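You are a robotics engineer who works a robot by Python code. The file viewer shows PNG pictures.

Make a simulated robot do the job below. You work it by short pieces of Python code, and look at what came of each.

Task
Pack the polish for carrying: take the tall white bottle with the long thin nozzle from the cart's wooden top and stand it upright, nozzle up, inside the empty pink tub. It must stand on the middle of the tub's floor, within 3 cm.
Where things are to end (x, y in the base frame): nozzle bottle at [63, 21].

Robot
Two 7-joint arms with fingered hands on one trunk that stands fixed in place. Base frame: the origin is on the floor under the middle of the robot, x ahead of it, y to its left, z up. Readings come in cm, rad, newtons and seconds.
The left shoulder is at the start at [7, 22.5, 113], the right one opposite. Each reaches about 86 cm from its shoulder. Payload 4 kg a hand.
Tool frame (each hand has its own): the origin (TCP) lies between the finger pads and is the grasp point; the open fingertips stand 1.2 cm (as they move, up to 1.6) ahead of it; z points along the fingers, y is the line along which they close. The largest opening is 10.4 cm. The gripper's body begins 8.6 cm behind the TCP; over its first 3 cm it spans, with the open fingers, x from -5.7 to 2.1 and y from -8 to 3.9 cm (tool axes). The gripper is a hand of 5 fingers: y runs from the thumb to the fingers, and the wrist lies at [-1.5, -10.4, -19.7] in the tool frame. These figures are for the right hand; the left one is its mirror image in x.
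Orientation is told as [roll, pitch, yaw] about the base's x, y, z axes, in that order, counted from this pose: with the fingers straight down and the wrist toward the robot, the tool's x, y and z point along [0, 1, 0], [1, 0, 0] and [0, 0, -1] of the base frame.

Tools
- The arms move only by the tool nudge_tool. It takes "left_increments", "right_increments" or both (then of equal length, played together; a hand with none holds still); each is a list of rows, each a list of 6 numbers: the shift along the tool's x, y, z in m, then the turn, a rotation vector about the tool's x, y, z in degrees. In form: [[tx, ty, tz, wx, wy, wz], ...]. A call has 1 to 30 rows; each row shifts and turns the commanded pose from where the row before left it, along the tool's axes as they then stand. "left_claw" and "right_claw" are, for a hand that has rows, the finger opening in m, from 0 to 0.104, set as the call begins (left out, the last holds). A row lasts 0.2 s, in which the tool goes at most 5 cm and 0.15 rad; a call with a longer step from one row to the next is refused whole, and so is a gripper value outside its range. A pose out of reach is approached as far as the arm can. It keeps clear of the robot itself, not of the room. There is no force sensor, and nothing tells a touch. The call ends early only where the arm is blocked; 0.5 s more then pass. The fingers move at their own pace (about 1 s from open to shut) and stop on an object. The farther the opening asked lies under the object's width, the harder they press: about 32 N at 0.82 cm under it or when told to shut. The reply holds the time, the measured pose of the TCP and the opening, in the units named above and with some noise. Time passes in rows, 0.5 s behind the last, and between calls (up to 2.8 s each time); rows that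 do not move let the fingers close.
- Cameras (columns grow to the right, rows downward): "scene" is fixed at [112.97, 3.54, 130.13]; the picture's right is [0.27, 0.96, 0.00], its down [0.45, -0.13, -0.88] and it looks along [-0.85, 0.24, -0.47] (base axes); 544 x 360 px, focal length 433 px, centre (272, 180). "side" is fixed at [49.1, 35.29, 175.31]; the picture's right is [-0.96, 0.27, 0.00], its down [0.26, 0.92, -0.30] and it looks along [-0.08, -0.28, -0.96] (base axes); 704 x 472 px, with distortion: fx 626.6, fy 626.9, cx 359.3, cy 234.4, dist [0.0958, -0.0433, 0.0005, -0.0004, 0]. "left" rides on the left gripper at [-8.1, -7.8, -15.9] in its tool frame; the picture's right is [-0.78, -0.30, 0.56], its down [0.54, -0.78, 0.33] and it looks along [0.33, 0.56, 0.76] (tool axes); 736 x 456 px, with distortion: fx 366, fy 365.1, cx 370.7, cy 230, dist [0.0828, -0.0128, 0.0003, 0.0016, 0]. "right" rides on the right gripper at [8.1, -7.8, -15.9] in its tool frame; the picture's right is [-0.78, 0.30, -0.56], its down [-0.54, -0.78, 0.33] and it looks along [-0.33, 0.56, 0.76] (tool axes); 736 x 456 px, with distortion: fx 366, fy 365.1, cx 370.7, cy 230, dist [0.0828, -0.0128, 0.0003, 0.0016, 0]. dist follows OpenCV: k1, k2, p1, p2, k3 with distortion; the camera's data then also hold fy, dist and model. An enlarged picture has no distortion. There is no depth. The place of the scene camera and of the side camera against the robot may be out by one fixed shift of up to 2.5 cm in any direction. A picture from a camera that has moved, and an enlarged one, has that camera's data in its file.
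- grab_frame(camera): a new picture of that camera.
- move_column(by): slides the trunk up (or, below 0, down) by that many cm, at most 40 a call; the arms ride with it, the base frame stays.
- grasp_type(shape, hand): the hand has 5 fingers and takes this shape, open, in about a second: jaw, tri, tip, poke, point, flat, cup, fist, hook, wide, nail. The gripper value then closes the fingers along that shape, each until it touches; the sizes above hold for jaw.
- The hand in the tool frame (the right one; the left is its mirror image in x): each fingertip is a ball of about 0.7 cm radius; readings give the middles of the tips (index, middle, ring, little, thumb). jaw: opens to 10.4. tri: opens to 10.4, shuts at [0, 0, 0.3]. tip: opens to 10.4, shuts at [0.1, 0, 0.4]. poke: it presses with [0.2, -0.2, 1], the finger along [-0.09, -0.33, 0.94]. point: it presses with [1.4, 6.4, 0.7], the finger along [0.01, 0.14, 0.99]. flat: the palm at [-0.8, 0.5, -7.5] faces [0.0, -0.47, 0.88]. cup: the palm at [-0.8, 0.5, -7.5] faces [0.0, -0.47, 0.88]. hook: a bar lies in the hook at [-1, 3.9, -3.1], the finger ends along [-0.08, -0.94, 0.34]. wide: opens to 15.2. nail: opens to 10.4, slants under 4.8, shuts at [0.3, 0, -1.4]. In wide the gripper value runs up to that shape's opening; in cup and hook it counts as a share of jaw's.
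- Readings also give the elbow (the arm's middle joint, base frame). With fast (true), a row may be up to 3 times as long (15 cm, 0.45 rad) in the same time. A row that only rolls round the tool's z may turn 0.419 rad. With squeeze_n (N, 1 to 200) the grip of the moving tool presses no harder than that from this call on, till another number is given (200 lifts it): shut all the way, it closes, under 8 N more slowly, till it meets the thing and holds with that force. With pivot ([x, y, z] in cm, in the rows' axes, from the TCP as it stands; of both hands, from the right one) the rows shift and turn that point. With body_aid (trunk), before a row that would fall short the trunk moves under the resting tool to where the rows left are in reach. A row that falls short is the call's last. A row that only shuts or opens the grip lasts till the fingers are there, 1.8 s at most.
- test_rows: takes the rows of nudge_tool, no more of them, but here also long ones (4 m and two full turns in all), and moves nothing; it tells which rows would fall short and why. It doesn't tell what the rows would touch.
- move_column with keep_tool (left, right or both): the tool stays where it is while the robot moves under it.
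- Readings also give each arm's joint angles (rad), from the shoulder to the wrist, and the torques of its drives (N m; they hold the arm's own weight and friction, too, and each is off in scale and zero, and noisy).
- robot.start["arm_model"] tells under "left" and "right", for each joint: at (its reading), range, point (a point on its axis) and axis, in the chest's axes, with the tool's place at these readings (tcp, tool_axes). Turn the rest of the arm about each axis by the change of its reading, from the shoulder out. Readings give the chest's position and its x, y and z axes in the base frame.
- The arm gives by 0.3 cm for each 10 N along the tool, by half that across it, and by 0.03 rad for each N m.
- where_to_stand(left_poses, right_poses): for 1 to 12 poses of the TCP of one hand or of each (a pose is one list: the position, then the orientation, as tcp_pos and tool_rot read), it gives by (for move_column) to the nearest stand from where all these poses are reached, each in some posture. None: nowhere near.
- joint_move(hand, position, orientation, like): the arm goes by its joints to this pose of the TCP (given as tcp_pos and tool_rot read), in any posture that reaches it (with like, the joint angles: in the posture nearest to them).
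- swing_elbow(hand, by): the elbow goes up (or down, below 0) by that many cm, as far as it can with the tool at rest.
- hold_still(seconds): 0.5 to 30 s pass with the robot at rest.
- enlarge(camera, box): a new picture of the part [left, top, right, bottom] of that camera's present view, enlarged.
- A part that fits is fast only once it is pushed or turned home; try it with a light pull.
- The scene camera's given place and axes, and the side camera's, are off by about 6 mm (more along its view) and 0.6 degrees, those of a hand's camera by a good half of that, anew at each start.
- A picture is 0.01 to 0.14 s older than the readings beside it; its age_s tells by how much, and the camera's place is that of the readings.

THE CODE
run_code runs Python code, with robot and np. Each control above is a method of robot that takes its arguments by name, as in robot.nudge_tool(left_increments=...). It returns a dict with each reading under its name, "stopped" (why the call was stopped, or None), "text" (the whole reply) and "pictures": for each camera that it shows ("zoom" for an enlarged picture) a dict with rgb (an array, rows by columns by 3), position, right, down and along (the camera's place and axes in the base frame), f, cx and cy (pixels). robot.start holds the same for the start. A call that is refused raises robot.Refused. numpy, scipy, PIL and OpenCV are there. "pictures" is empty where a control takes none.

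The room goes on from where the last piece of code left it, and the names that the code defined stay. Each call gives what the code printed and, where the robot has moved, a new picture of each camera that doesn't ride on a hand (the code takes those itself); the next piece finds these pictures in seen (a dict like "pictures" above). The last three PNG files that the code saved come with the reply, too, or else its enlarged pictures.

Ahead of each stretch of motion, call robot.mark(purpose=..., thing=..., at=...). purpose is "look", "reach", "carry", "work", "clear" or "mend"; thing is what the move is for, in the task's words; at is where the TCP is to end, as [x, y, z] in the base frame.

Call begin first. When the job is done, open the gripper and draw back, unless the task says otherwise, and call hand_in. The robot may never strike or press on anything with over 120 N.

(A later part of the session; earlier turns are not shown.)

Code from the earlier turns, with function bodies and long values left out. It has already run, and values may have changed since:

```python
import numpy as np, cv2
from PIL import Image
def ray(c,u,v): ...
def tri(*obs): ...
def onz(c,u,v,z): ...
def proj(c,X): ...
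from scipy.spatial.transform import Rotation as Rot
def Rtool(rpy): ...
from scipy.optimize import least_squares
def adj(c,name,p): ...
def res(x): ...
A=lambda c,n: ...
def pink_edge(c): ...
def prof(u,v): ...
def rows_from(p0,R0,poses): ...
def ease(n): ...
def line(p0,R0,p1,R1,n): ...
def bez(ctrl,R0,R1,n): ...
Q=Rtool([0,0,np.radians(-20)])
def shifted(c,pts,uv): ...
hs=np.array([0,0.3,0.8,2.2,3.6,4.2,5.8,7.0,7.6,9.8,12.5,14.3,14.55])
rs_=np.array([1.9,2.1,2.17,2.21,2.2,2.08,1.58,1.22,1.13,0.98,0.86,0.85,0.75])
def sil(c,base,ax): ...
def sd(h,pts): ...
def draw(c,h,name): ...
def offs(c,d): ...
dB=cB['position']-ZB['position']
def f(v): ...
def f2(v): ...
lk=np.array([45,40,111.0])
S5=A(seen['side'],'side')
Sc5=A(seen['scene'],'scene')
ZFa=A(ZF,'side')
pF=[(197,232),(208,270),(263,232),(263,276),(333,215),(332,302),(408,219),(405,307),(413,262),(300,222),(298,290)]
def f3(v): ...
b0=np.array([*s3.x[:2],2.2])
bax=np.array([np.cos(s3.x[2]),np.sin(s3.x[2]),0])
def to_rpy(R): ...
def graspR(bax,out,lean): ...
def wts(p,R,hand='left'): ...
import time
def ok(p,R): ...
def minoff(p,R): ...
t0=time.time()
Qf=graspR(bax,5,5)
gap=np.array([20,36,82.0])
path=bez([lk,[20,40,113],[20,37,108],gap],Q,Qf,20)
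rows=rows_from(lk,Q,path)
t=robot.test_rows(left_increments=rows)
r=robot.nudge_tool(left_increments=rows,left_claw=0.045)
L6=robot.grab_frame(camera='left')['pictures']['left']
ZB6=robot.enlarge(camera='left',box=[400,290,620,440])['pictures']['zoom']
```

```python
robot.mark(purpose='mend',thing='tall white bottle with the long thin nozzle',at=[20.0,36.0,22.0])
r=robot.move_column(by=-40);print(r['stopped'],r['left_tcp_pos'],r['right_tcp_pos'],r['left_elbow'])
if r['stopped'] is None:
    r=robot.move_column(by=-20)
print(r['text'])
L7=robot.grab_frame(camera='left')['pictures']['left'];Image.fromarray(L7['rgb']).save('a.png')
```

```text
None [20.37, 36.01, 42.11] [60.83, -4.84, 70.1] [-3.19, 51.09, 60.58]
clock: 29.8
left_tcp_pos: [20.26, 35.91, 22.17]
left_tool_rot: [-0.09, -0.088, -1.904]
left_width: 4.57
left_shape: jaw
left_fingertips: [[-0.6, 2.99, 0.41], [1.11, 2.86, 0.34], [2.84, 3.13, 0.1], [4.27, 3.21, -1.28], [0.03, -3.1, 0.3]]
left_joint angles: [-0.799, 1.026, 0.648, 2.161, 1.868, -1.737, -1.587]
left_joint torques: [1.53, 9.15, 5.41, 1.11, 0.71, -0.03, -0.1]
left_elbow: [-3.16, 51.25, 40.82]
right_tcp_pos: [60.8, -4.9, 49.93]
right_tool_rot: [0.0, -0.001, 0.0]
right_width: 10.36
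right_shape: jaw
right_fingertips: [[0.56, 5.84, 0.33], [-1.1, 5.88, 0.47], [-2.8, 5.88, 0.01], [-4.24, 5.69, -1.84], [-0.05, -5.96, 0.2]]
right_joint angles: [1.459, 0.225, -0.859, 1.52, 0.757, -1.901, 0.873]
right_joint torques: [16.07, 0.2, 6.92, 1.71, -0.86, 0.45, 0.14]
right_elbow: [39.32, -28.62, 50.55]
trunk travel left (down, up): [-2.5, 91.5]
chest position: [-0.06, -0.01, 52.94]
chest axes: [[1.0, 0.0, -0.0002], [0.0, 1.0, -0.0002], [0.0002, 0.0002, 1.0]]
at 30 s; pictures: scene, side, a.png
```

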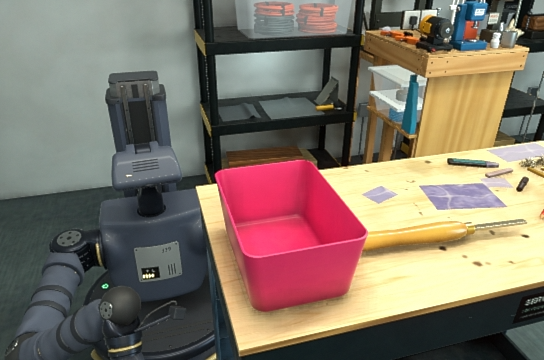

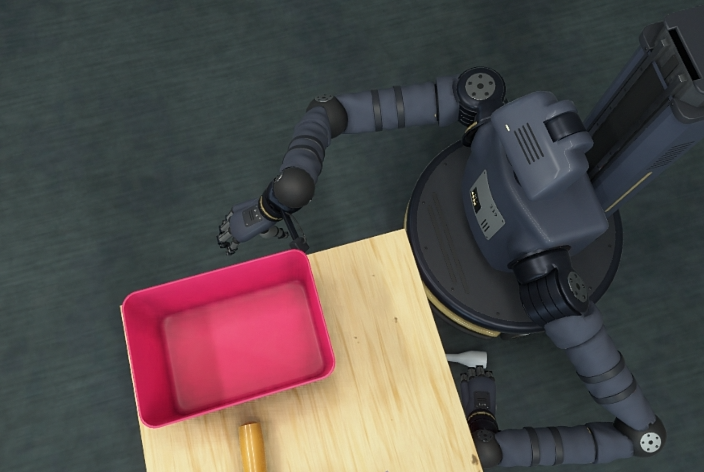

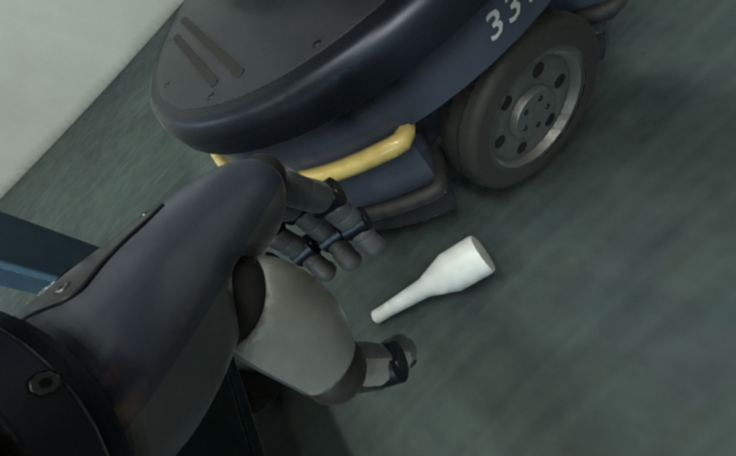

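```python
ZB7=robot.enlarge(camera='left',box=[350,215,520,340])['pictures']['zoom']
dT=Q.T@dB;print(dT)
def white_edge(c,th,seed):
    g_=cv2.GaussianBlur(cv2.cvtColor(c['rgb'],cv2.COLOR_RGB2GRAY),(3,3),0)
    n,lab=cv2.connectedComponents((g_>th).astype(np.uint8))
    m=(lab==lab[seed[1],seed[0]]).astype(np.uint8)
    return max(cv2.findContours(m,cv2.RETR_EXTERNAL,cv2.CHAIN_APPROX_NONE)[0],key=len)[:,0]
Image.fromarray(ZB7['rgb']).save('a.png')
g_=cv2.cvtColor(ZB7['rgb'],cv2.COLOR_RGB2GRAY);print(g_[::30,::50])
```

```text
[ 0.37 -0.34  0.23]
[[ 44  43  30  33  24  20  23  26  18  27  36  37  42  41  42]
 [ 40  46  51  18  19  23  11  21  32  36  41  40  44  45  44]
 [ 15  58  11  33  10  18  28  33  34  42  40  46  46  46  53]
 [ 45  10  52  47  27  30  34  40  42  38 138  44  45  52  51]
 [ 48  35  44  54  36  34  40  42  39 145 169  31  44  49  54]
 [ 43  48  24  44  43  38  41  44 142 166 181  80  47  47  55]
 [ 14  61  42  46  43  43  42  36 156 168 169 162  41  47  56]
 [ 32  51  46  47  42  40  42 138 160 161 154 120  36  49  56]
 [ 51  46  49  48  43  39  30 156 149 148 116  27  45  57  51]
 [ 50  52  48  48  44  36 143 142 127  98  27  42  51  52  54]
 [ 36  49  46  46  41 148 128  23  31  42  43  45  53  53  55]
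 [ 43  51  49  42 142 131  22  47  48  42  44  47  50  53  56]
 [ 44  49  51 136 110  28  41  48  46  47  44  45  49  51  57]
 [ 46  56  51  42  37  43  43  49  49  45  46  46  48  50  55]
 [ 54  44  52  50  47  47  50  45  51  45  48  48  45  49  51]
 [ 56  46  52  53  30  29  48  49  51  48  51  49  46  47  53]]
at 30 s; pictures: a.png
```

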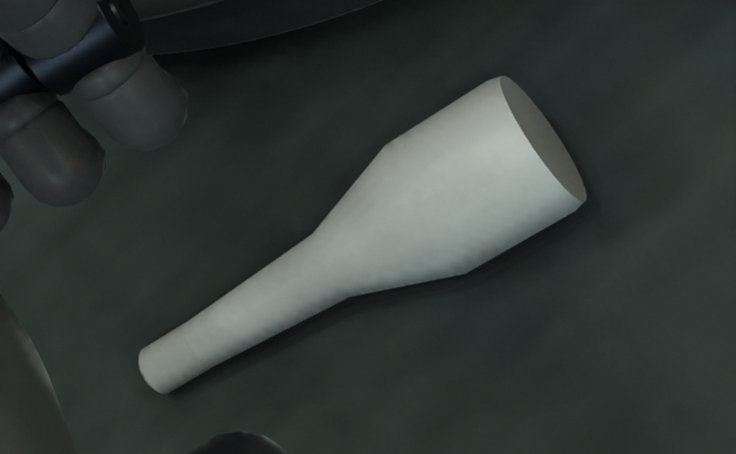

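```python
def axis(az,el): return np.array([np.cos(az)*np.cos(el),np.sin(az)*np.cos(el),np.sin(el)])
c7=offs(ZB7,Qf@dT);c6=offs(ZB6,Qf@dT)
p7=[(139,360),(144,346),(190,320),(250,277),(311,235),(345,192),(383,146),(440,110),(492,79),(505,76),(535,102),(565,145),(586,195),(576,210),(520,243),(466,274),(405,286),(346,297),(280,332),(210,367),(168,393),(150,384)]
p6=[(351,285),(361,305),(434,245),(446,273),(467,211),(504,269),(518,190),(553,243),(540,214)]
def setprof(q):
    global hs,rs_
    hs=np.array([0,0.3,q[0],q[1],14.4,14.55]);rs_=np.array([q[2]-0.15,q[2],q[2],q[3],q[4],q[4]-0.1])
def f4(v):
    setprof(v[5:10]);ax=axis(v[3],v[4]);b=v[:3]
    low=min((b+h*ax)[2]-rr*np.cos(v[4]) for h,rr in zip(hs,rs_))
    return np.r_[sd(sil(c7,b,ax),p7)/c7['f']*43/0.05,sd(sil(c6,b+[v[10],v[11],0],ax),p6)/c6['f']*100/0.1,sd(sil(ZFa,b+[v[12],v[13],0],ax),pF)/ZFa['f']*178/0.1,low/0.03,v[10:14]/0.6]
v0=np.array([12.5,28,2.3,-0.34,-0.05,4,7.2,2.2,1.15,0.83,0,0,0,0]);st_=np.array([.02,.02,.02,.002,.002,.02,.02,.01,.01,.01,.02,.02,.02,.02])
s4=least_squares(f4,v0,x_scale=st_,jac=lambda v:np.array([(f4(v+d)-f4(v-d))/(2*np.linalg.norm(d)) for d in np.diag(st_)]).T)
v=s4.x;print(v,np.degrees(v[3:5]),s4.cost);setprof(v[5:10])
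b1=v[:3].copy();ax1=axis(v[3],v[4])
draw(c7,sil(c7,b1,ax1),'a.png')
bh=np.array([np.cos(v[3]),np.sin(v[3]),0])
for s_ in (2.3,3):
  for out in (10,20,30):
    for dz in (0,-0.5):
        p=b1+s_*ax1+[0,0,dz];R=graspR(bh,out,10)
        print(s_,out,dz,round(np.linalg.norm(p[:2]),1),minoff(p,R))
```

```text
[12.82 28.73  2.69 -0.35 -0.12  4.21  7.77  2.19  0.98  0.82 -0.48  0.08
  0.19 -1.06] [-20.03  -7.01] 9.853556933815746
2.3 10 0 31.7 1.0
2.3 10 -0.5 31.7 1.0
2.3 20 0 31.7 0.5
2.3 20 -0.5 31.7 0.5
2.3 30 0 31.7 0.0
2.3 30 -0.5 31.7 0.0
3 10 0 31.8 1.0
3 10 -0.5 31.8 1.0
3 20 0 31.8 0.0
3 20 -0.5 31.8 0.0
3 30 0 31.8 0.0
3 30 -0.5 31.8 0.0
at 30 s; pictures: scene, side, a.png
```

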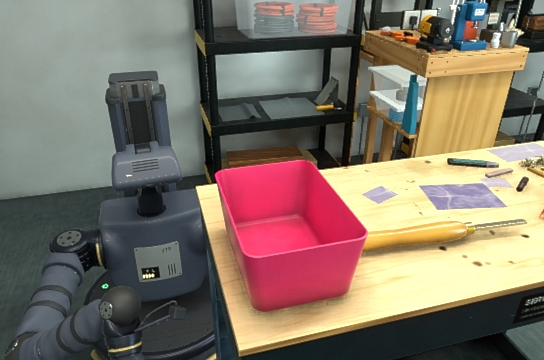

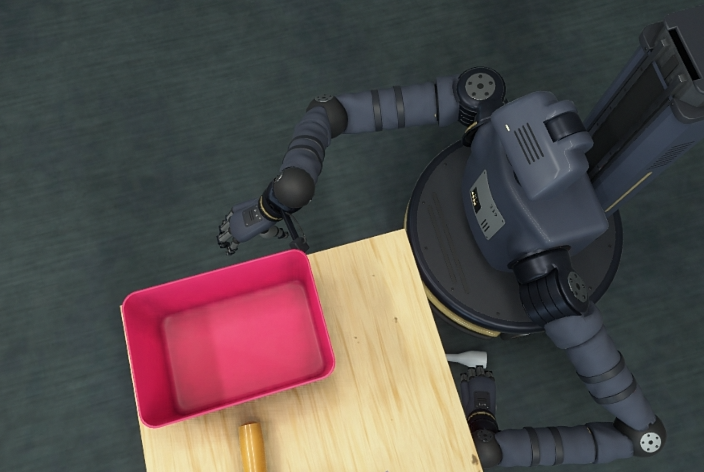

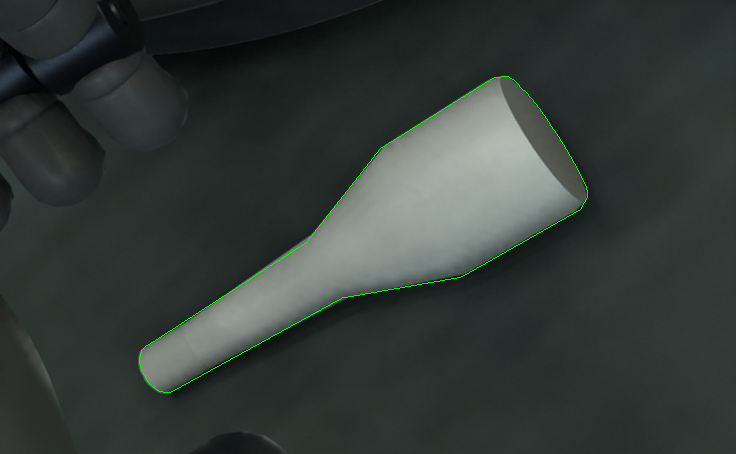

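```python
def graspR2(ax,out,lam):
    # tool x along the bottle (to the neck), rolled outward by out, wrist leaning to the neck by lam
    y=np.cross([0,0,-1.],ax);y/=np.linalg.norm(y);R=np.c_[ax,y,np.cross(ax,y)]
    return R@Rot.from_euler('x',-out,degrees=True).as_matrix()@Rot.from_euler('y',-lam,degrees=True).as_matrix()
def upR(head,lam):
    h=np.radians(head);z=np.array([np.cos(h),np.sin(h),0]);xx=np.array([0,0,1.])
    return np.c_[xx,np.cross(z,xx),z]@Rot.from_euler('y',-lam,degrees=True).as_matrix()
pc=np.array([20.2,35.95,22.1])
for out in (15,20,25,30):
  for s_ in (2.3,2.7):
    R=graspR2(ax1,out,15);p=b1+s_*ax1+R[:,2]*0.2
    way=[(p-R[:,2]*7+[1,3,3],R),(p-R[:,2]*4,R),(p-R[:,2]*2,R),(p-R[:,2]*1,R),(p,R)]
    try: t=robot.test_rows(left_increments=rows_from(pc,Qf,way),left_claw=0.054)['text']
    except Exception as e_: t='noclaw '+robot.test_rows(left_increments=rows_from(pc,Qf,way))['text']
    print(out,s_,p,'wrist',p+R@[1.5,-10.4,-19.7],t)
for head in (20,0,-20,-45):
    R=upR(head,15);print(head,R[:,2],wts([42,22,87.7],R),wts([42,22,100],R),wts([63,21,97.5],upR(head,30)))
```

```text
15 2.3 [14.88 27.92  2.23] wrist [27.84 39.03 16.63] left hand would fall short: row 5 (row 5: the arm would meet the robot's body; short by 0.9 cm and 0.0 rad; no clear posture reaches the last pose from here; it does with the tool turned by [-0.209, -0.105, 0.122] rad about the base axes; with body_aid the robot looks for a place from which the rows are in reach)
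left fingertips at the last pose, as now bent (base frame): [[13.3, 25.4, 2.8], [14.7, 24.9, 2.1], [16.3, 24.1, 1.8], [18.1, 23.6, 2.5], [15.7, 30.8, 1.1]]
15 2.7 [15.25 27.79  2.18] wrist [28.21 38.89 16.58] left hand would fall short: row 5 (row 5: the arm would meet the robot's body; short by 0.6 cm and 0.0 rad; no clear posture reaches the last pose from here; it does with the tool turned by [-0.209, -0.105, 0.122] rad about the base axes; with body_aid the robot looks for a place from which the rows are in reach)
left fingertips at the last pose, as now bent (base frame): [[13.6, 25.3, 2.7], [15.1, 24.7, 2.1], [16.6, 23.9, 1.8], [18.4, 23.4, 2.4], [16.0, 30.7, 1.0]]
20 2.3 [14.88 27.91  2.24] wrist [28.11 40.27 15.29] every row is in reach
left fingertips at the last pose, as now bent (base frame): [[13.3, 25.5, 3.0], [14.8, 24.9, 2.4], [16.3, 24.1, 2.1], [18.1, 23.6, 2.7], [15.6, 30.7, 0.9]]
20 2.7 [15.25 27.77  2.19] wrist [28.49 40.13 15.24] every row is in reach
left fingertips at the last pose, as now bent (base frame): [[13.7, 25.3, 3.0], [15.1, 24.7, 2.3], [16.7, 23.9, 2.1], [18.5, 23.5, 2.7], [16.0, 30.6, 0.8]]
25 2.3 [14.87 27.89  2.24] wrist [28.34 41.4  13.85] every row is in reach
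left fingertips at the last pose, as now bent (base frame): [[13.4, 25.5, 3.3], [14.8, 24.9, 2.7], [16.3, 24.1, 2.4], [18.2, 23.7, 3.0], [15.5, 30.6, 0.6]]
25 2.7 [15.24 27.76  2.19] wrist [28.71 41.26 13.8 ] every row is in reach
left fingertips at the last pose, as now bent (base frame): [[13.7, 25.4, 3.2], [15.2, 24.8, 2.6], [16.7, 23.9, 2.3], [18.5, 23.6, 3.0], [15.9, 30.5, 0.6]]
30 2.3 [14.87 27.88  2.25] wrist [28.51 42.41 12.31] every row is in reach
left fingertips at the last pose, as now bent (base frame): [[13.4, 25.6, 3.5], [14.9, 24.9, 2.9], [16.4, 24.1, 2.7], [18.2, 23.8, 3.3], [15.4, 30.5, 0.4]]
30 2.7 [15.24 27.74  2.2 ] wrist [28.88 42.28 12.26] every row is in reach
left fingertips at the last pose, as now bent (base frame): [[13.8, 25.5, 3.5], [15.2, 24.8, 2.9], [16.7, 24.0, 2.6], [18.6, 23.7, 3.2], [15.8, 30.3, 0.3]]
20 [ 0.91  0.33 -0.26] by: 0.0 by: 10.0 by: 20.0
0 [ 0.97  0.   -0.26] by: 0.0 by: 10.0 by: 30.0
-20 [ 0.91 -0.33 -0.26] by: 0.0 by: 10.0 by: 40.0
-45 [ 0.68 -0.68 -0.26] by: 10.0 by: 20.0 by: 50.0
at 30 s; pictures: scene, side
```

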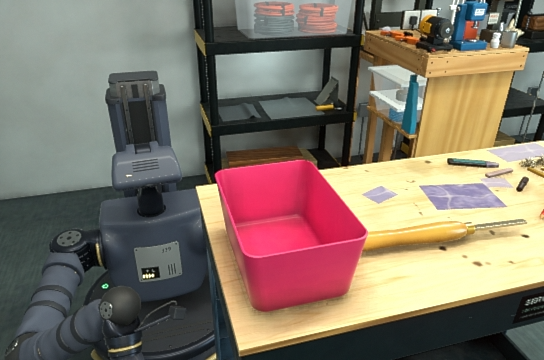

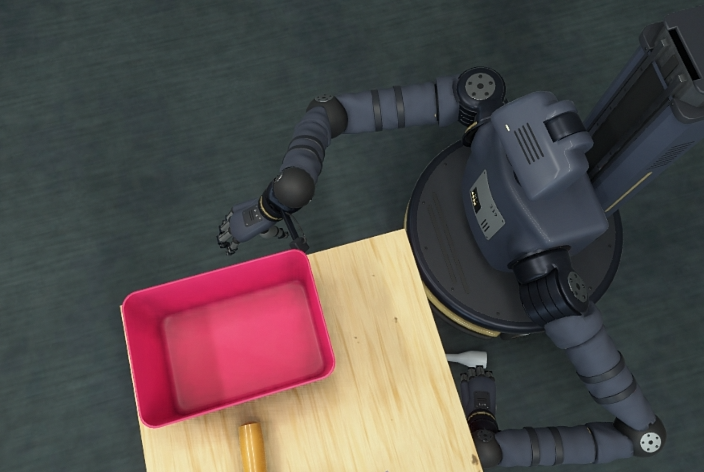

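```python
M=robot.start['arm_model']['left'];q_at=np.array(M['at']);rng=np.array(M['range']);Jp=np.array(M['point']);Ja=np.array(M['axis'])
TA=np.array(M['tool_axes']).T
def fk(q,cz):
    R=np.eye(3);t=np.zeros(3);pts=[]
    for i in range(7):
        pts.append(R@Jp[i]+t)
        Ri=Rot.from_rotvec(Ja[i]/np.linalg.norm(Ja[i])*(q[i]-q_at[i])).as_matrix()
        t=t+R@(Jp[i]-Ri@Jp[i]);R=R@Ri
    o=np.array([0,0,cz]);return R@np.array(M['tcp'])+t+o,R@TA,np.array(pts)+o
qn=np.array(r['left_joint angles']);print(fk(qn,53)[0],to_rpy(fk(qn,53)[1]),fk(qn,53)[2][3])
def ik(p,R,q0,cz):
    mid=rng.mean(1);half=(rng[:,1]-rng[:,0])/2
    def f(q):
        a,B,_=fk(q,cz);return np.r_[(a-p),Rot.from_matrix(B@R.T).as_rotvec()*30,(q-q0)*0.3,((q-mid)/half)**5*0.1]
    s=least_squares(f,np.clip(q0,rng[:,0]+.02,rng[:,1]-.02),bounds=(rng[:,0]+.01,rng[:,1]-.01));return s.x,np.linalg.norm(s.fun[:6])
Rg=graspR2(ax1,20,15);pg=b1+2.4*ax1+Rg[:,2]*0.2
def sim(q,segs,p,R,cz):
    for p1,R1,cz1 in segs:
        worst=0
        for k,(a,B) in enumerate(line(p,R,p1,R1,10)):
            c=cz+(cz1-cz)*ease(10)[k];q,e=ik(a,B,q,c);worst=max(worst,e)
        print(np.array(p1),cz1,'q',q,'elbow',fk(q,cz1)[2][3],'wrist',fk(q,cz1)[2][5],'err',round(worst,2));p,R,cz=p1,R1,cz1
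    return q
for head in (-20,-45):
    print(head);U=upR(head,15)
    sim(qn,[(pg,Rg,53),([19,37,10],Rg,53),([24,38,32],U,53),([24,38,92],U,113),([42,24,91],U,113),([42,24,87.7],U,113),([40,25,104],Q,113),([42,24,97],Q,113)],pc,Qf,53)
```

```text
[20.24 36.02 22.09] [-0.08763088169371258, -0.08734563275001106, -1.9039006029880738] [-3.43 51.33 40.67]
-20
[14.97 27.87  2.22] 53 q [-0.3   0.84 -0.31  1.63  1.66 -1.63 -1.74] elbow [ 2.11 46.55 30.88] wrist [28.23 40.28 15.29] err 0.0
[19 37 10] 53 q [-0.24  1.13 -0.3   1.6   1.96 -1.71 -1.82] elbow [ 5.45 52.15 38.5 ] wrist [32.26 49.4  23.06] err 0.0
[24 38 32] 53 q [-0.72  0.33  1.16  2.11  2.24 -1.73 -2.66] elbow [-12.59  34.95  29.45] wrist [10.03 54.2  38.56] err 0.01
[24 38 92] 113 q [-0.69  0.32  1.17  2.11  2.23 -1.76 -2.64] elbow [-11.92  34.54  88.71] wrist [10.03 54.2  98.56] err 0.0
[42 24 91] 113 q [-0.26  0.37  0.49  2.24  1.69 -1.33 -2.35] elbow [ 0.92 35.37 83.17] wrist [28.03 40.2  97.56] err 0.0
[42.  24.  87.7] 113 q [-0.3   0.34  0.46  2.18  1.68 -1.32 -2.47] elbow [-0.31 34.28 83.  ] wrist [28.03 40.2  94.26] err 0.0
[ 40  25 104] 113 q [ 0.78  0.9  -0.1   2.4   1.31 -1.95  0.59] elbow [22.93 48.27 99.85] wrist [ 30.7   29.98 123.72] err 2.42
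[42 24 97] 113 q [ 0.64  1.11 -0.34  2.41  1.16 -1.56  0.61] elbow [ 17.66  51.69 101.79] wrist [ 32.7   28.98 116.73] err 0.0
-45
[14.97 27.87  2.22] 53 q [-0.3   0.84 -0.31  1.63  1.66 -1.63 -1.74] elbow [ 2.11 46.55 30.88] wrist [28.23 40.28 15.29] err 0.0
[19 37 10] 53 q [-0.24  1.13 -0.3   1.6   1.96 -1.71 -1.82] elbow [ 5.45 52.15 38.5 ] wrist [32.26 49.4  23.06] err 0.0
[24 38 32] 53 q [-0.72  0.66  0.97  1.9   2.38 -1.92 -2.84] elbow [-8.7  43.93 33.33] wrist [18.19 58.58 38.56] err 0.01
[24 38 92] 113 q [-0.72  0.66  0.97  1.9   2.38 -1.93 -2.83] elbow [-8.68 43.91 93.29] wrist [18.19 58.58 98.56] err 0.0
[42 24 91] 113 q [-0.09  0.7   0.28  1.93  2.08 -1.5  -2.6 ] elbow [ 6.58 44.28 88.15] wrist [36.19 44.58 97.56] err 0.0
[42.  24.  87.7] 113 q [-0.1   0.63  0.27  1.87  2.01 -1.55 -2.67] elbow [ 6.15 42.38 86.62] wrist [36.19 44.58 94.26] err 0.0
[ 40  25 104] 113 q [ 0.83  1.05 -0.21  2.4   1.37 -1.8   0.63] elbow [ 20.65  50.89 103.07] wrist [ 30.7   29.98 123.72] err 0.58
[42 24 97] 113 q [ 0.68  1.15 -0.4   2.41  1.18 -1.51  0.63] elbow [ 17.29  52.33 103.22] wrist [ 32.7   28.98 116.73] err 0.0
at 30 s; pictures: none, as the robot has not moved
```

```python
nin=graspR2(ax1,20,0)[:,2]
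preg=pg-4.5*nin-0.8*ax1
path=bez([pc,preg-6*nin-1.2*ax1,preg],Qf,Rg,10)
print('wrist x max',max((p+R@[1.5,-10.4,-19.7])[0] for p,R in path))
rows=rows_from(pc,Qf,path)
t=robot.test_rows(left_increments=rows);print(t['text'])
assert 'every row is in reach' in t['text']
robot.mark(purpose='mend',thing='tall white bottle with the long thin nozzle',at=[float(a) for a in pg])
r=robot.nudge_tool(left_increments=rows,left_claw=0.055)
print(preg,to_rpy(Rg));print(r['text'])
ZB8=robot.enlarge(camera='left',box=[270,190,530,400])['pictures']['zoom']
c8=offs(ZB8,Rg@dT);draw(c8,sil(c8,b1,ax1),'a.png')
```

```text
wrist x max 28.472414204843677
every row is in reach
left fingertips at the last pose, as now bent (base frame): [[13.7, 27.0, 7.3], [15.1, 26.4, 6.7], [16.6, 25.6, 6.4], [18.5, 25.1, 7.0], [15.9, 32.2, 5.2]]
[15.24 29.41  6.52] [-0.39184069451479475, -0.34634949779532254, -1.876105917039654]
clock: 32.1
left_tcp_pos: [15.4, 29.62, 6.32]
left_tool_rot: [-0.389, -0.348, -1.875]
left_width: 5.33
left_shape: jaw
left_fingertips: [[-0.64, 3.43, 0.43], [1.12, 3.4, 0.36], [2.88, 3.48, 0.06], [4.31, 3.75, -1.24], [0.03, -3.61, 0.29]]
left_joint angles: [-0.375, 0.897, -0.185, 1.737, 1.726, -1.688, -1.693]
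left_joint torques: [2.19, 10.66, 4.75, 3.58, 0.92, -0.53, -0.11]
left_elbow: [1.37, 47.94, 32.8]
right_tcp_pos: [60.8, -4.9, 49.88]
right_tool_rot: [0.0, -0.001, 0.0]
right_width: 10.36
right_shape: jaw
right_fingertips: [[0.56, 5.84, 0.33], [-1.1, 5.88, 0.47], [-2.8, 5.88, 0.01], [-4.24, 5.69, -1.84], [-0.05, -5.96, 0.2]]
right_joint angles: [1.459, 0.225, -0.859, 1.52, 0.757, -1.901, 0.874]
right_joint torques: [16.17, -0.2, 7.09, 1.15, -0.83, 0.39, 0.05]
right_elbow: [39.81, -28.42, 50.7]
left joints allow a turn about the tool's z of: [1.92, -2.618]
trunk travel left (down, up): [-2.5, 91.5]
chest position: [-0.06, -0.01, 52.93]
chest axes: [[1.0, 0.0, -0.0002], [0.0, 1.0, -0.0003], [0.0002, 0.0003, 1.0]]
at 32 s; pictures: scene, side, a.png
```

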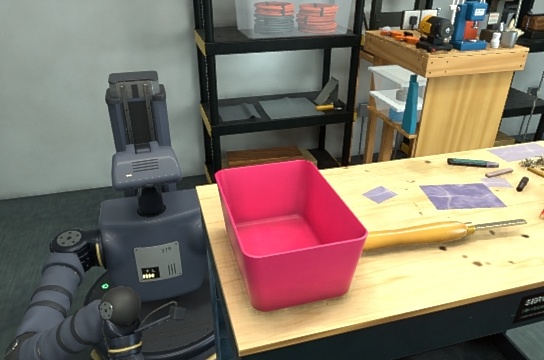

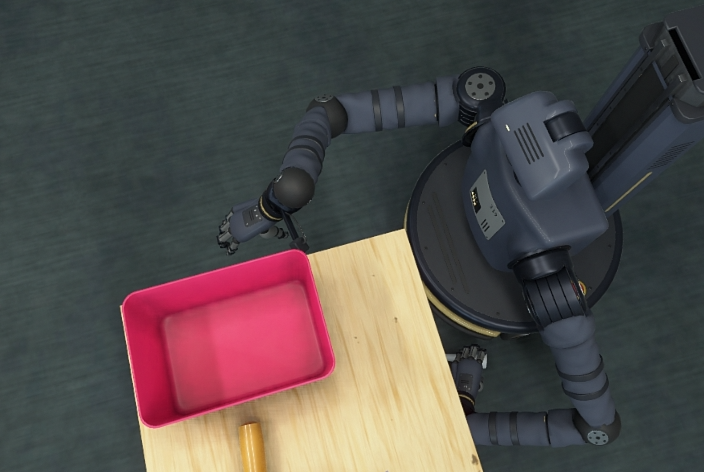

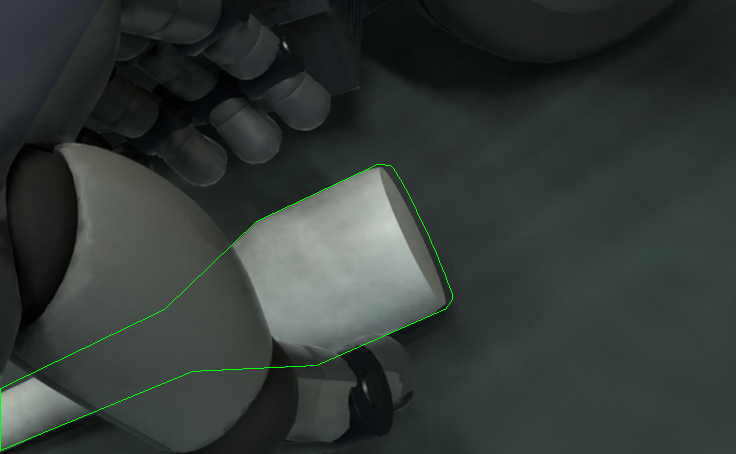

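```python
pm=np.array(r['left_tcp_pos'])
pg2=pg+0.15*ax1+[0,0,0.08]
rows=rows_from(pm,Rg,bez([pm,pg2-3*nin,pg2],Rg,Rg,6))
t=robot.test_rows(left_increments=rows);print(t['text'])
assert 'every row is in reach' in t['text']
r=robot.nudge_tool(left_increments=rows)
print(pg2,r['left_tcp_pos'],r['stopped'],r['left_fingertips'])
if r['stopped'] is None and np.linalg.norm(np.array(r['left_tcp_pos'])-pg2)<0.5:
    r=robot.nudge_tool(left_increments=[[0,0,0,0,0,0]],left_claw=0.0,squeeze_n=12)
print(r['text'])
ZB9=robot.enlarge(camera='left',box=[200,190,480,420])['pictures']['zoom']
c9=offs(ZB9,Rg@dT);draw(c9,sil(c9,b1+0.2*ax1,ax1),'a.png')
```

```text
left hand would fall short: row 4, 5 (row 4: the arm would meet the robot's body; short by 0.7 cm and 0.0 rad; no clear posture reaches the last pose from here; it does with the tool turned by [-0.227, 0.105, 0.087] rad about the base axes; with body_aid the robot looks for a place from which the rows are in reach)
left fingertips at the last pose, as now bent (base frame): [[13.3, 24.8, 3.4], [14.7, 24.2, 2.8], [16.2, 23.4, 2.5], [18.0, 22.9, 3.2], [15.8, 30.9, 0.9]]
Traceback (most recent call last):
  File "code31", line 6, in <module>
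    assert 'every row is in reach' in t['text']
           ^^^^^^^^^^^^^^^^^^^^^^^^^^^^^^^^^^^^
AssertionError
at 32 s; pictures: scene, side
```

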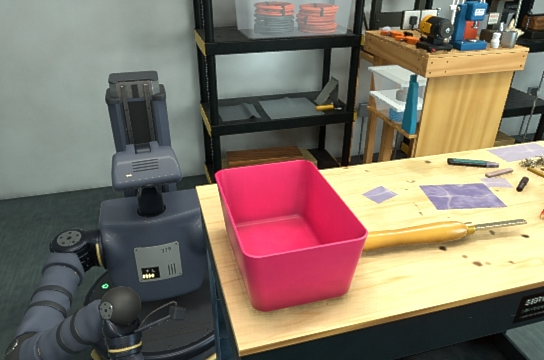

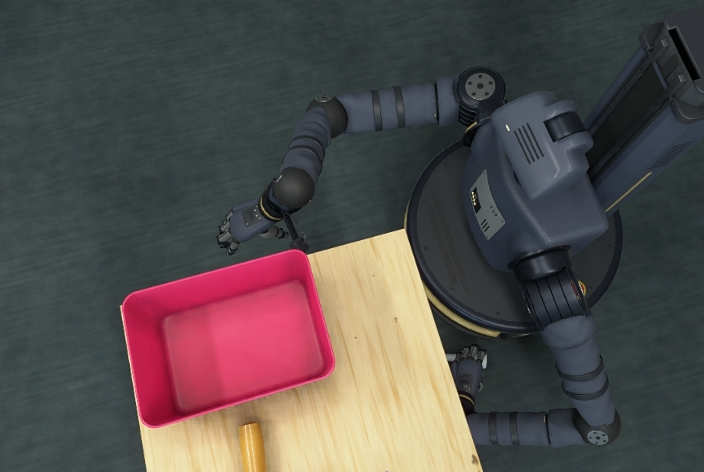

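```python
ft=np.array(r['left_fingertips']);b2=b1+0.2*ax1
for out in (20,23,26,30):
  for lam in (15,8):
    for dy in (0,0.25,0.45):
        R=graspR2(ax1,out,lam);R0_=graspR2(ax1,out,0)
        p=b2+2.5*ax1-dy*R0_[:,1]+0.2*R0_[:,2]
        th=(p+R@ft[4])[2]
        if th<0.8:p=p-R0_[:,2]*(0.8-th)/-R0_[2,2]
        rows=rows_from(pm,Rg,bez([pm,p-3*R0_[:,2],p],Rg,R,6))
        t=robot.test_rows(left_increments=rows)['text']
        print(out,lam,dy,'depth',round((p-b2)@R0_[:,2],2),t[:95].split('\n')[0])
```

```text
20 15 0 depth 0.08 left hand would fall short: row 4, 5, 6 (row 4: the arm would meet the robot's body; short by 0
20 15 0.25 depth -0.01 left hand would fall short: row 5 (row 5: the arm would meet the robot's body; short by 0.5 cm 
20 15 0.45 depth -0.09 every row is in reach
20 8 0 depth 0.07 left hand would fall short: row 4, 5, 6 (row 4: the arm would meet the robot's body; short by 0
20 8 0.25 depth -0.02 left hand would fall short: row 5, 6 (row 5: the arm would meet the robot's body; short by 0.3 
20 8 0.45 depth -0.09 every row is in reach
23 15 0 depth -0.11 left hand would fall short: row 5, 6 (row 5: the arm would meet the robot's body; short by 0.6 
23 15 0.25 depth -0.21 every row is in reach
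23 15 0.45 depth -0.3 every row is in reach
23 8 0 depth -0.11 left hand would fall short: row 5, 6 (row 5: the arm would meet the robot's body; short by 0.5 
23 8 0.25 depth -0.22 every row is in reach
23 8 0.45 depth -0.31 every row is in reach
26 15 0 depth -0.29 every row is in reach
26 15 0.25 depth -0.42 every row is in reach
26 15 0.45 depth -0.51 every row is in reach
26 8 0 depth -0.3 every row is in reach
26 8 0.25 depth -0.42 every row is in reach
26 8 0.45 depth -0.52 every row is in reach
30 15 0 depth -0.55 every row is in reach
30 15 0.25 depth -0.69 every row is in reach
30 15 0.45 depth -0.81 every row is in reach
30 8 0 depth -0.56 every row is in reach
30 8 0.25 depth -0.7 every row is in reach
30 8 0.45 depth -0.82 every row is in reach
at 32 s; pictures: scene, side
```

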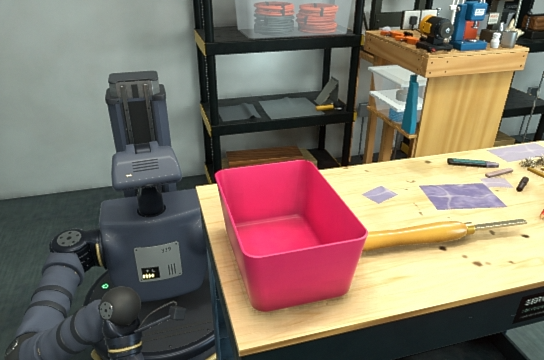

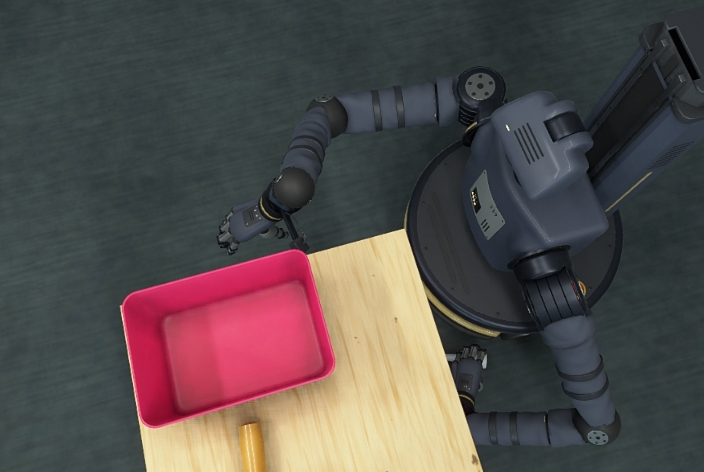

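```python
def gp(b,ax,out,lam,s_,dy,dep):
    R0_=graspR2(ax,out,0);return b+s_*ax-dy*R0_[:,1]+dep*R0_[:,2],graspR2(ax,out,lam)
capf=b2+14.5*ax1
def swung(d):
    Rz=Rot.from_euler('z',-d/12.0).as_matrix();a=Rz@ax1;return capf-14.5*a,a
W1=gp(b2,ax1,20,15,2.5,0.45,-0.09)
path=bez([pm,W1[0]-3*nin,W1[0]],Rg,Rg,6)[:-1]+[W1]
for k in (0.25,0.55,0.85,1.0):
    bb,aa=swung(1.7*k);path.append(gp(bb,aa,20-14*k,15,2.5,0.5,-0.09+0.8*k))
for p,R in path:print(p,'tips z',(p+ft@R.T)[:,2],'wrist',p+R@[1.5,-10.4,-19.7])
rows=rows_from(pm,Rg,path)
t=robot.test_rows(left_increments=rows);print(t['text'])
assert 'every row is in reach' in t['text']
r=robot.nudge_tool(left_increments=rows)
print(r['text'])
pg3,Rg3=path[-1]
ZB9=robot.enlarge(camera='left',box=[200,190,480,420])['pictures']['zoom']
c9=offs(ZB9,Rg3@dT);draw(c9,sil(c9,bb,aa),'a.png')
```

```text
[15.54 29.51  6.05] tips z [7.07 6.49 6.15 6.86 4.56] wrist [28.78 41.87 19.11]
[15.75 29.23  5.33] tips z [6.35 5.77 5.42 6.13 3.84] wrist [28.99 41.59 18.38]
[15.8  28.89  4.34] tips z [5.36 4.78 4.44 5.14 2.85] wrist [29.04 41.25 17.4 ]
[15.7  28.56  3.35] tips z [4.37 3.79 3.44 4.15 1.86] wrist [28.94 40.93 16.41]
[15.56 28.33  2.59] tips z [3.61 3.03 2.69 3.4  1.1 ] wrist [28.79 40.69 15.65]
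[15.49 28.24  2.29] tips z [3.31 2.73 2.39 3.09 0.8 ] wrist [28.73 40.6  15.35]
[15.63 28.63  2.11] tips z [2.93 2.35 1.99 2.7  0.83] wrist [29.08 39.65 16.12]
[15.81 29.07  1.92] tips z [2.49 1.9  1.53 2.24 0.88] wrist [29.36 38.42 16.99]
[16.03 29.53  1.71] tips z [2.03 1.44 1.07 1.77 0.93] wrist [29.52 37.17 17.77]
[16.15 29.76  1.61] tips z [1.81 1.21 0.84 1.53 0.95] wrist [29.55 36.53 18.13]
every row is in reach
left fingertips at the last pose, as now bent (base frame): [[13.8, 27.0, 1.9], [15.1, 26.2, 1.3], [16.6, 25.3, 0.9], [18.2, 24.3, 1.6], [17.5, 32.9, 1.1]]
clock: 34.6
left_tcp_pos: [16.01, 29.72, 1.73]
left_tool_rot: [-0.385, -0.101, -2.051]
left_width: 5.49
left_shape: jaw
left_fingertips: [[-0.65, 3.48, 0.39], [1.16, 3.46, 0.44], [2.88, 3.48, 0.06], [4.31, 3.75, -1.24], [0.03, -3.61, 0.29]]
left_joint angles: [-0.258, 0.855, -0.37, 1.772, 1.401, -1.637, -1.632]
left_joint torques: [2.61, 9.81, 4.59, 3.49, 0.82, -0.4, -0.09]
left_elbow: [3.15, 46.92, 31.1]
right_tcp_pos: [60.8, -4.91, 49.88]
right_tool_rot: [0.0, -0.001, 0.0]
right_width: 10.36
right_shape: jaw
right_fingertips: [[0.56, 5.84, 0.33], [-1.1, 5.88, 0.47], [-2.8, 5.88, 0.01], [-4.24, 5.69, -1.84], [-0.05, -5.96, 0.2]]
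right_joint angles: [1.459, 0.225, -0.859, 1.52, 0.757, -1.901, 0.874]
right_joint torques: [16.12, -0.14, 7.27, 1.38, -0.78, 0.42, 0.07]
right_elbow: [39.81, -28.42, 50.7]
left joints allow a turn about the tool's z of: [2.094, -1.92]
trunk travel left (down, up): [-2.5, 91.5]
chest position: [-0.06, -0.01, 52.93]
chest axes: [[1.0, 0.0, -0.0001], [0.0, 1.0, -0.0001], [0.0001, 0.0001, 1.0]]
at 35 s; pictures: scene, side, a.png
```

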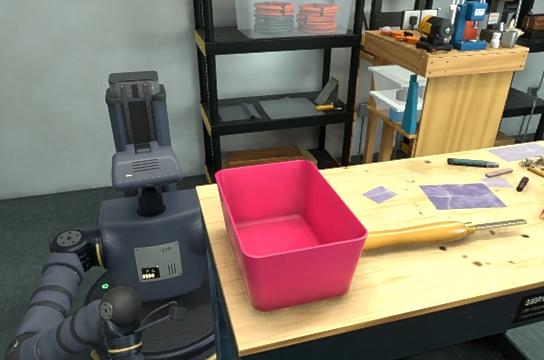

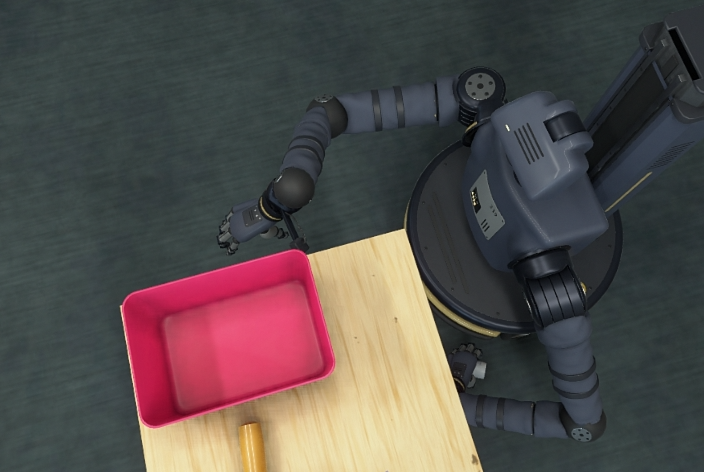

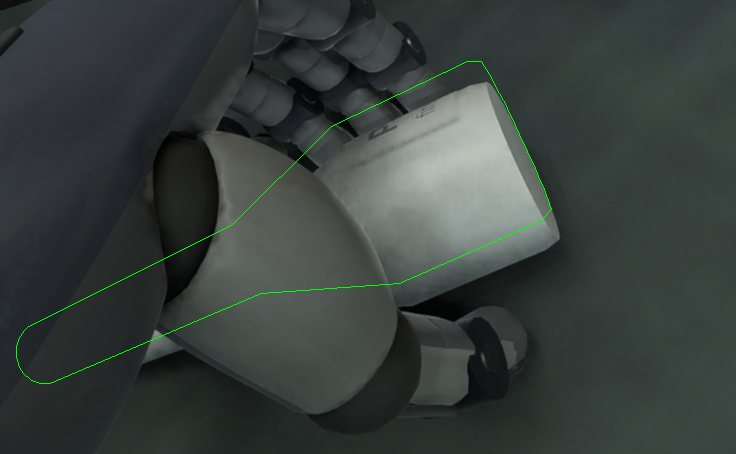

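```python
r=robot.nudge_tool(left_increments=[[0,0,0,0,0,0]],left_claw=0.0,squeeze_n=12)
print(r['left_width'],r['left_fingertips'],r['left_tcp_pos'],r['stopped'])
BOX=[200,190,480,420]
ZB10=robot.enlarge(camera='left',box=BOX)['pictures']['zoom']
assert r['left_width']>3.3
lf=np.array([16.5,35,10.0])
rows=rows_from(pg3,Rg3,bez([pg3,pg3+[0,0.8,4],lf],Rg3,Rg3,6))
t=robot.test_rows(left_increments=rows);assert 'every row is in reach' in t['text'],t['text']
robot.mark(purpose='mend',thing='tall white bottle with the long thin nozzle',at=[42.0,24.0,87.8])
r=robot.nudge_tool(left_increments=rows)
print(r['text'])
ZB11=robot.enlarge(camera='left',box=BOX)['pictures']['zoom']
```

```text
3.6 [[-0.54, 2.35, 0.43], [1.19, 2.43, 0.43], [2.76, 1.88, 0.11], [4.35, 2.13, -1.22], [-0.06, -2.61, 0.33]] [16.02, 29.71, 1.73] None
clock: 37.5
left_tcp_pos: [16.21, 34.78, 10.12]
left_tool_rot: [-0.385, -0.103, -2.049]
left_width: 3.33
left_shape: jaw
left_fingertips: [[-0.66, 2.33, 0.39], [1.03, 2.18, 0.39], [2.78, 1.81, 0.03], [4.33, 1.93, -1.17], [-0.06, -2.61, 0.33]]
left_joint angles: [-0.415, 1.096, -0.14, 1.934, 1.632, -1.672, -1.618]
left_joint torques: [3.61, 11.04, 4.8, 2.33, 0.79, -0.67, -0.02]
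left_elbow: [2.62, 51.63, 38.04]
right_tcp_pos: [60.81, -4.93, 50.01]
right_tool_rot: [0.0, -0.001, 0.0]
right_width: 10.36
right_shape: jaw
right_fingertips: [[0.56, 5.84, 0.33], [-1.1, 5.88, 0.47], [-2.8, 5.88, 0.01], [-4.24, 5.69, -1.84], [-0.05, -5.96, 0.2]]
right_joint angles: [1.459, 0.225, -0.859, 1.52, 0.757, -1.901, 0.874]
right_joint torques: [16.36, 0.03, 7.06, 1.36, -0.82, 0.4, 0.05]
right_elbow: [39.81, -28.42, 50.7]
left joints allow a turn about the tool's z of: [2.269, -2.269]
trunk travel left (down, up): [-2.5, 91.5]
chest position: [-0.06, -0.01, 52.93]
chest axes: [[1.0, 0.0, -0.0002], [0.0, 1.0, -0.0002], [0.0002, 0.0002, 1.0]]
at 38 s; pictures: scene, side, 308_zoom.png, 311_zoom.png
```

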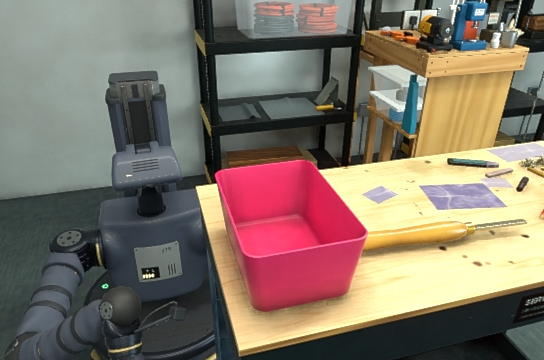

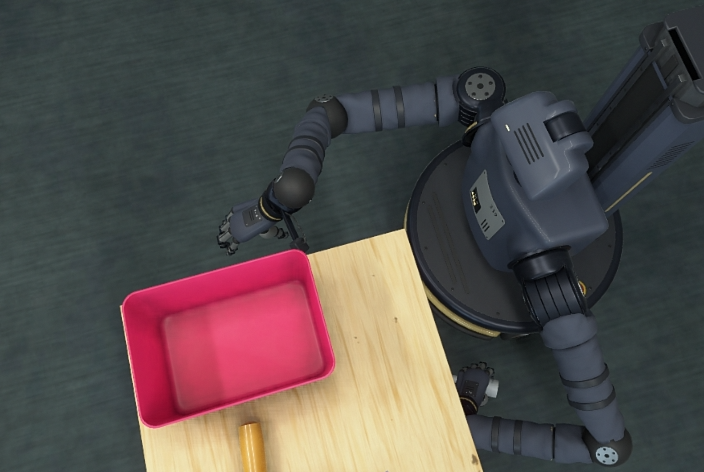

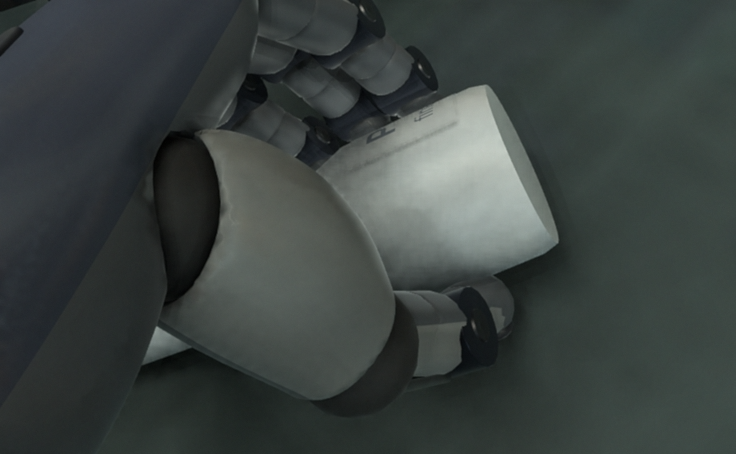

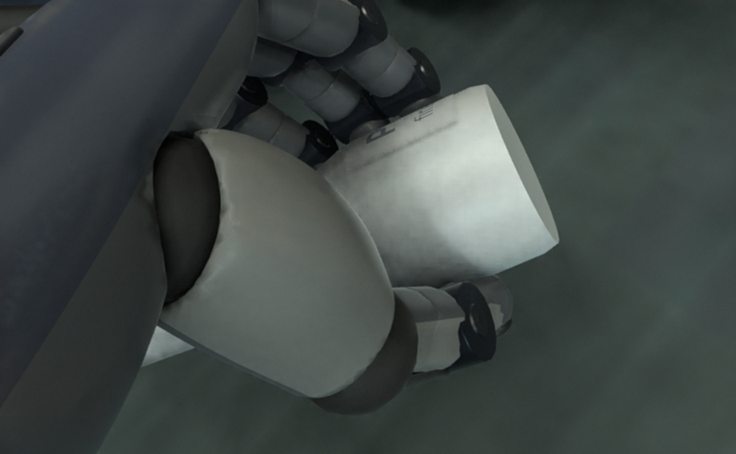

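```python
U=upR(-20,15)
mid=np.array([22,37,36.0])
path=bez([lf,[15,39,20],[19,38,28],mid],Rg3,U,18)
axT=np.array([np.cos(np.radians(15)),0,-np.sin(np.radians(15))])
for p,R in path[::2]:print(p,'wrist',p+R@[1.5,-10.4,-19.7],'cam',p+R@[-8.1,-7.8,-15.9],'cap',p+R@axT*12)
rows=rows_from(lf,Rg3,path)
t=robot.test_rows(left_increments=rows);print(t['text']);assert 'every row is in reach' in t['text']
assert max((p+R@[1.5,-10.4,-19.7])[0] for p,R in path)<30.3
r=robot.nudge_tool(left_increments=rows)
print(r['text'])
ZB12=robot.enlarge(camera='left',box=BOX)['pictures']['zoom']
```

```text
[16.47 35.09 10.22] wrist [29.63 41.97 26.9 ] cam [19.27 44.42 27.09] cap [27.   29.48  8.94]
[16.28 35.7  11.89] wrist [27.58 43.41 29.53] cam [17.23 45.72 28.56] cap [26.94 30.2  11.92]
[16.18 36.62 14.88] wrist [23.99 45.81 33.67] cam [13.95 47.76 30.69] cap [26.74 31.42 17.21]
[16.5  37.43 18.81] wrist [19.58 48.49 37.96] cam [10.48 49.8  32.59] cap [26.31 32.85 23.98]
[17.41 37.85 23.17] wrist [15.26 50.8  41.24] cam [ 7.83 51.21 33.63] cap [25.63 34.21 31.11]
[18.74 37.84 27.45] wrist [11.79 52.33 42.95] cam [ 6.57 51.7  33.69] cap [24.7  35.32 37.55]
[20.15 37.56 31.22] wrist [ 9.55 53.06 43.3 ] cam [ 6.63 51.44 33.19] cap [23.64 36.14 42.61]
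[21.28 37.23 34.12] wrist [ 8.45 53.22 42.97] cam [ 7.43 50.84 32.64] cap [22.68 36.68 46.03]
[21.91 37.03 35.77] wrist [ 8.08 53.16 42.6 ] cam [ 8.15 50.37 32.33] cap [22.08 36.96 47.77]
every row is in reach
left fingertips at the last pose, as now bent (base frame): [[21.3, 34.6, 35.5], [21.7, 34.6, 37.1], [21.9, 34.9, 38.9], [21.2, 35.1, 40.6], [23.0, 39.2, 36.1]]
clock: 41.4
left_tcp_pos: [21.9, 36.72, 36.28]
left_tool_rot: [1.314, 0.002, -1.921]
left_width: 3.28
left_shape: jaw
left_fingertips: [[-0.7, 2.42, 0.42], [1.03, 2.18, 0.39], [2.78, 1.81, 0.03], [4.33, 1.93, -1.17], [-0.06, -2.61, 0.33]]
left_joint angles: [-0.75, 0.309, 1.293, 2.215, 2.351, -1.749, -2.553]
left_joint torques: [-4.05, 6.86, 4.7, 2.12, 1.13, 0.57, -0.01]
left_elbow: [-13.64, 34.52, 30.08]
right_tcp_pos: [60.8, -4.94, 50.01]
right_tool_rot: [0.0, -0.001, 0.0]
right_width: 10.36
right_shape: jaw
right_fingertips: [[0.56, 5.84, 0.33], [-1.1, 5.88, 0.47], [-2.8, 5.88, 0.01], [-4.24, 5.69, -1.84], [-0.05, -5.96, 0.2]]
right_joint angles: [1.457, 0.225, -0.859, 1.522, 0.757, -1.901, 0.874]
right_joint torques: [16.46, 0.07, 7.31, 1.18, -0.84, 0.38, 0.1]
right_elbow: [39.81, -28.42, 50.7]
left joints allow a turn about the tool's z of: [0.873, -2.269]
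trunk travel left (down, up): [-2.5, 91.5]
chest position: [0.07, -0.02, 53.07]
chest axes: [[1.0, 0.0, -0.0001], [0.0, 1.0, -0.0002], [0.0001, 0.0002, 1.0]]
at 41 s; pictures: scene, side, 315_zoom.png
```

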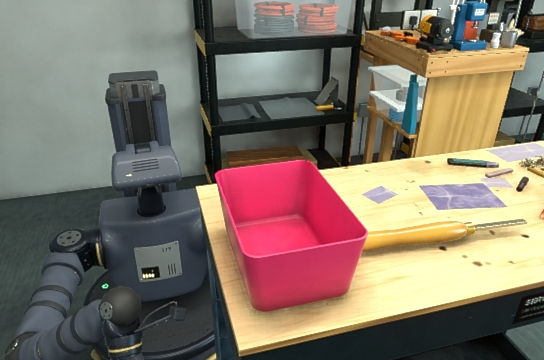

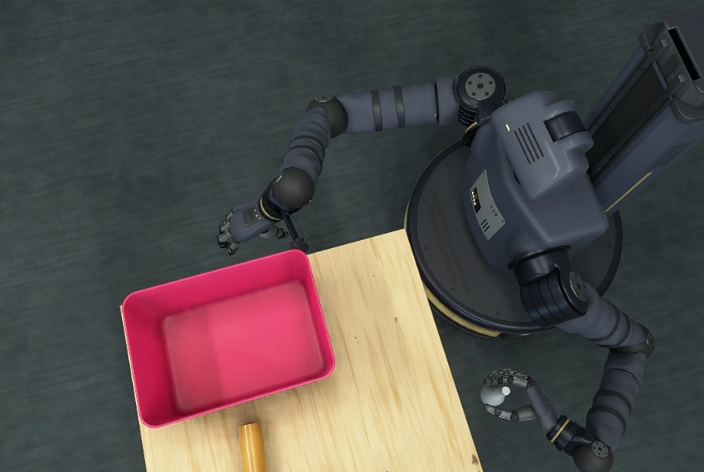

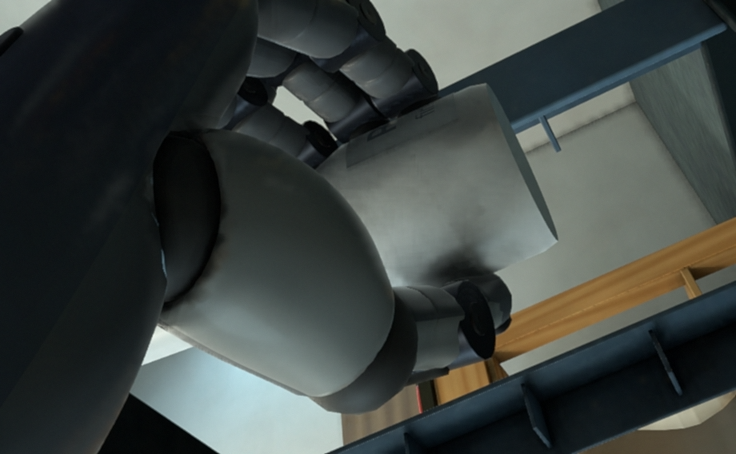

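```python
robot.mark(purpose='mend',thing='tall white bottle with the long thin nozzle',at=[22.0,37.0,96.0])
r=robot.move_column(by=40);print(r['stopped'],r['left_tcp_pos'],r['left_width'])
if r['stopped'] is None and r['left_width']>3.0:
    r=robot.move_column(by=20)
print(r['text'])
ZB13=robot.enlarge(camera='left',box=BOX)['pictures']['zoom']
pT=np.array(r['left_tcp_pos'])
u,v_=proj(Sc5,pT+[0,0,5]);ZA13=robot.enlarge(camera='scene',box=[int(u-60),int(v_-45),int(u+60),int(v_+45)])['pictures']['zoom']
u,v_=proj(S5,pT+[0,0,4]);print(u,v_);ZC13=robot.enlarge(camera='side',box=[int(u-70),int(min(v_-50,372)),int(u+70),int(min(v_+50,472))])['pictures']['zoom']
```

```text
None [21.74, 36.88, 76.21] 3.28
clock: 49.9
left_tcp_pos: [21.87, 36.87, 96.13]
left_tool_rot: [1.312, 0.002, -1.921]
left_width: 3.34
left_shape: jaw
left_fingertips: [[-0.62, 2.21, 0.41], [1.03, 2.18, 0.39], [2.64, 1.91, 0.01], [4.33, 1.93, -1.17], [-0.06, -2.61, 0.33]]
left_joint angles: [-0.761, 0.318, 1.295, 2.215, 2.358, -1.74, -2.555]
left_joint torques: [-4.71, 7.63, 4.97, 2.73, 1.2, 0.62, 0.03]
left_elbow: [-14.07, 34.44, 90.25]
right_tcp_pos: [60.83, -4.86, 109.87]
right_tool_rot: [0.0, 0.001, 0.0]
right_width: 10.36
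right_shape: jaw
right_fingertips: [[0.56, 5.84, 0.33], [-1.1, 5.88, 0.47], [-2.8, 5.88, 0.01], [-4.24, 5.69, -1.84], [-0.05, -5.96, 0.2]]
right_joint angles: [1.461, 0.223, -0.857, 1.517, 0.757, -1.902, 0.871]
right_joint torques: [16.79, -0.06, 7.24, 0.83, -0.76, 0.34, 0.03]
right_elbow: [39.35, -28.21, 110.43]
trunk travel left (down, up): [-62.5, 31.5]
chest position: [0.04, 0.09, 112.92]
chest axes: [[1.0, 0.0, -0.0003], [0.0, 1.0, -0.0004], [0.0003, 0.0004, 1.0]]
602.8625800896522 370.1362013197037
at 50 s; pictures: scene, side, 319_zoom.png, 320_zoom.png, 321_zoom.png
```

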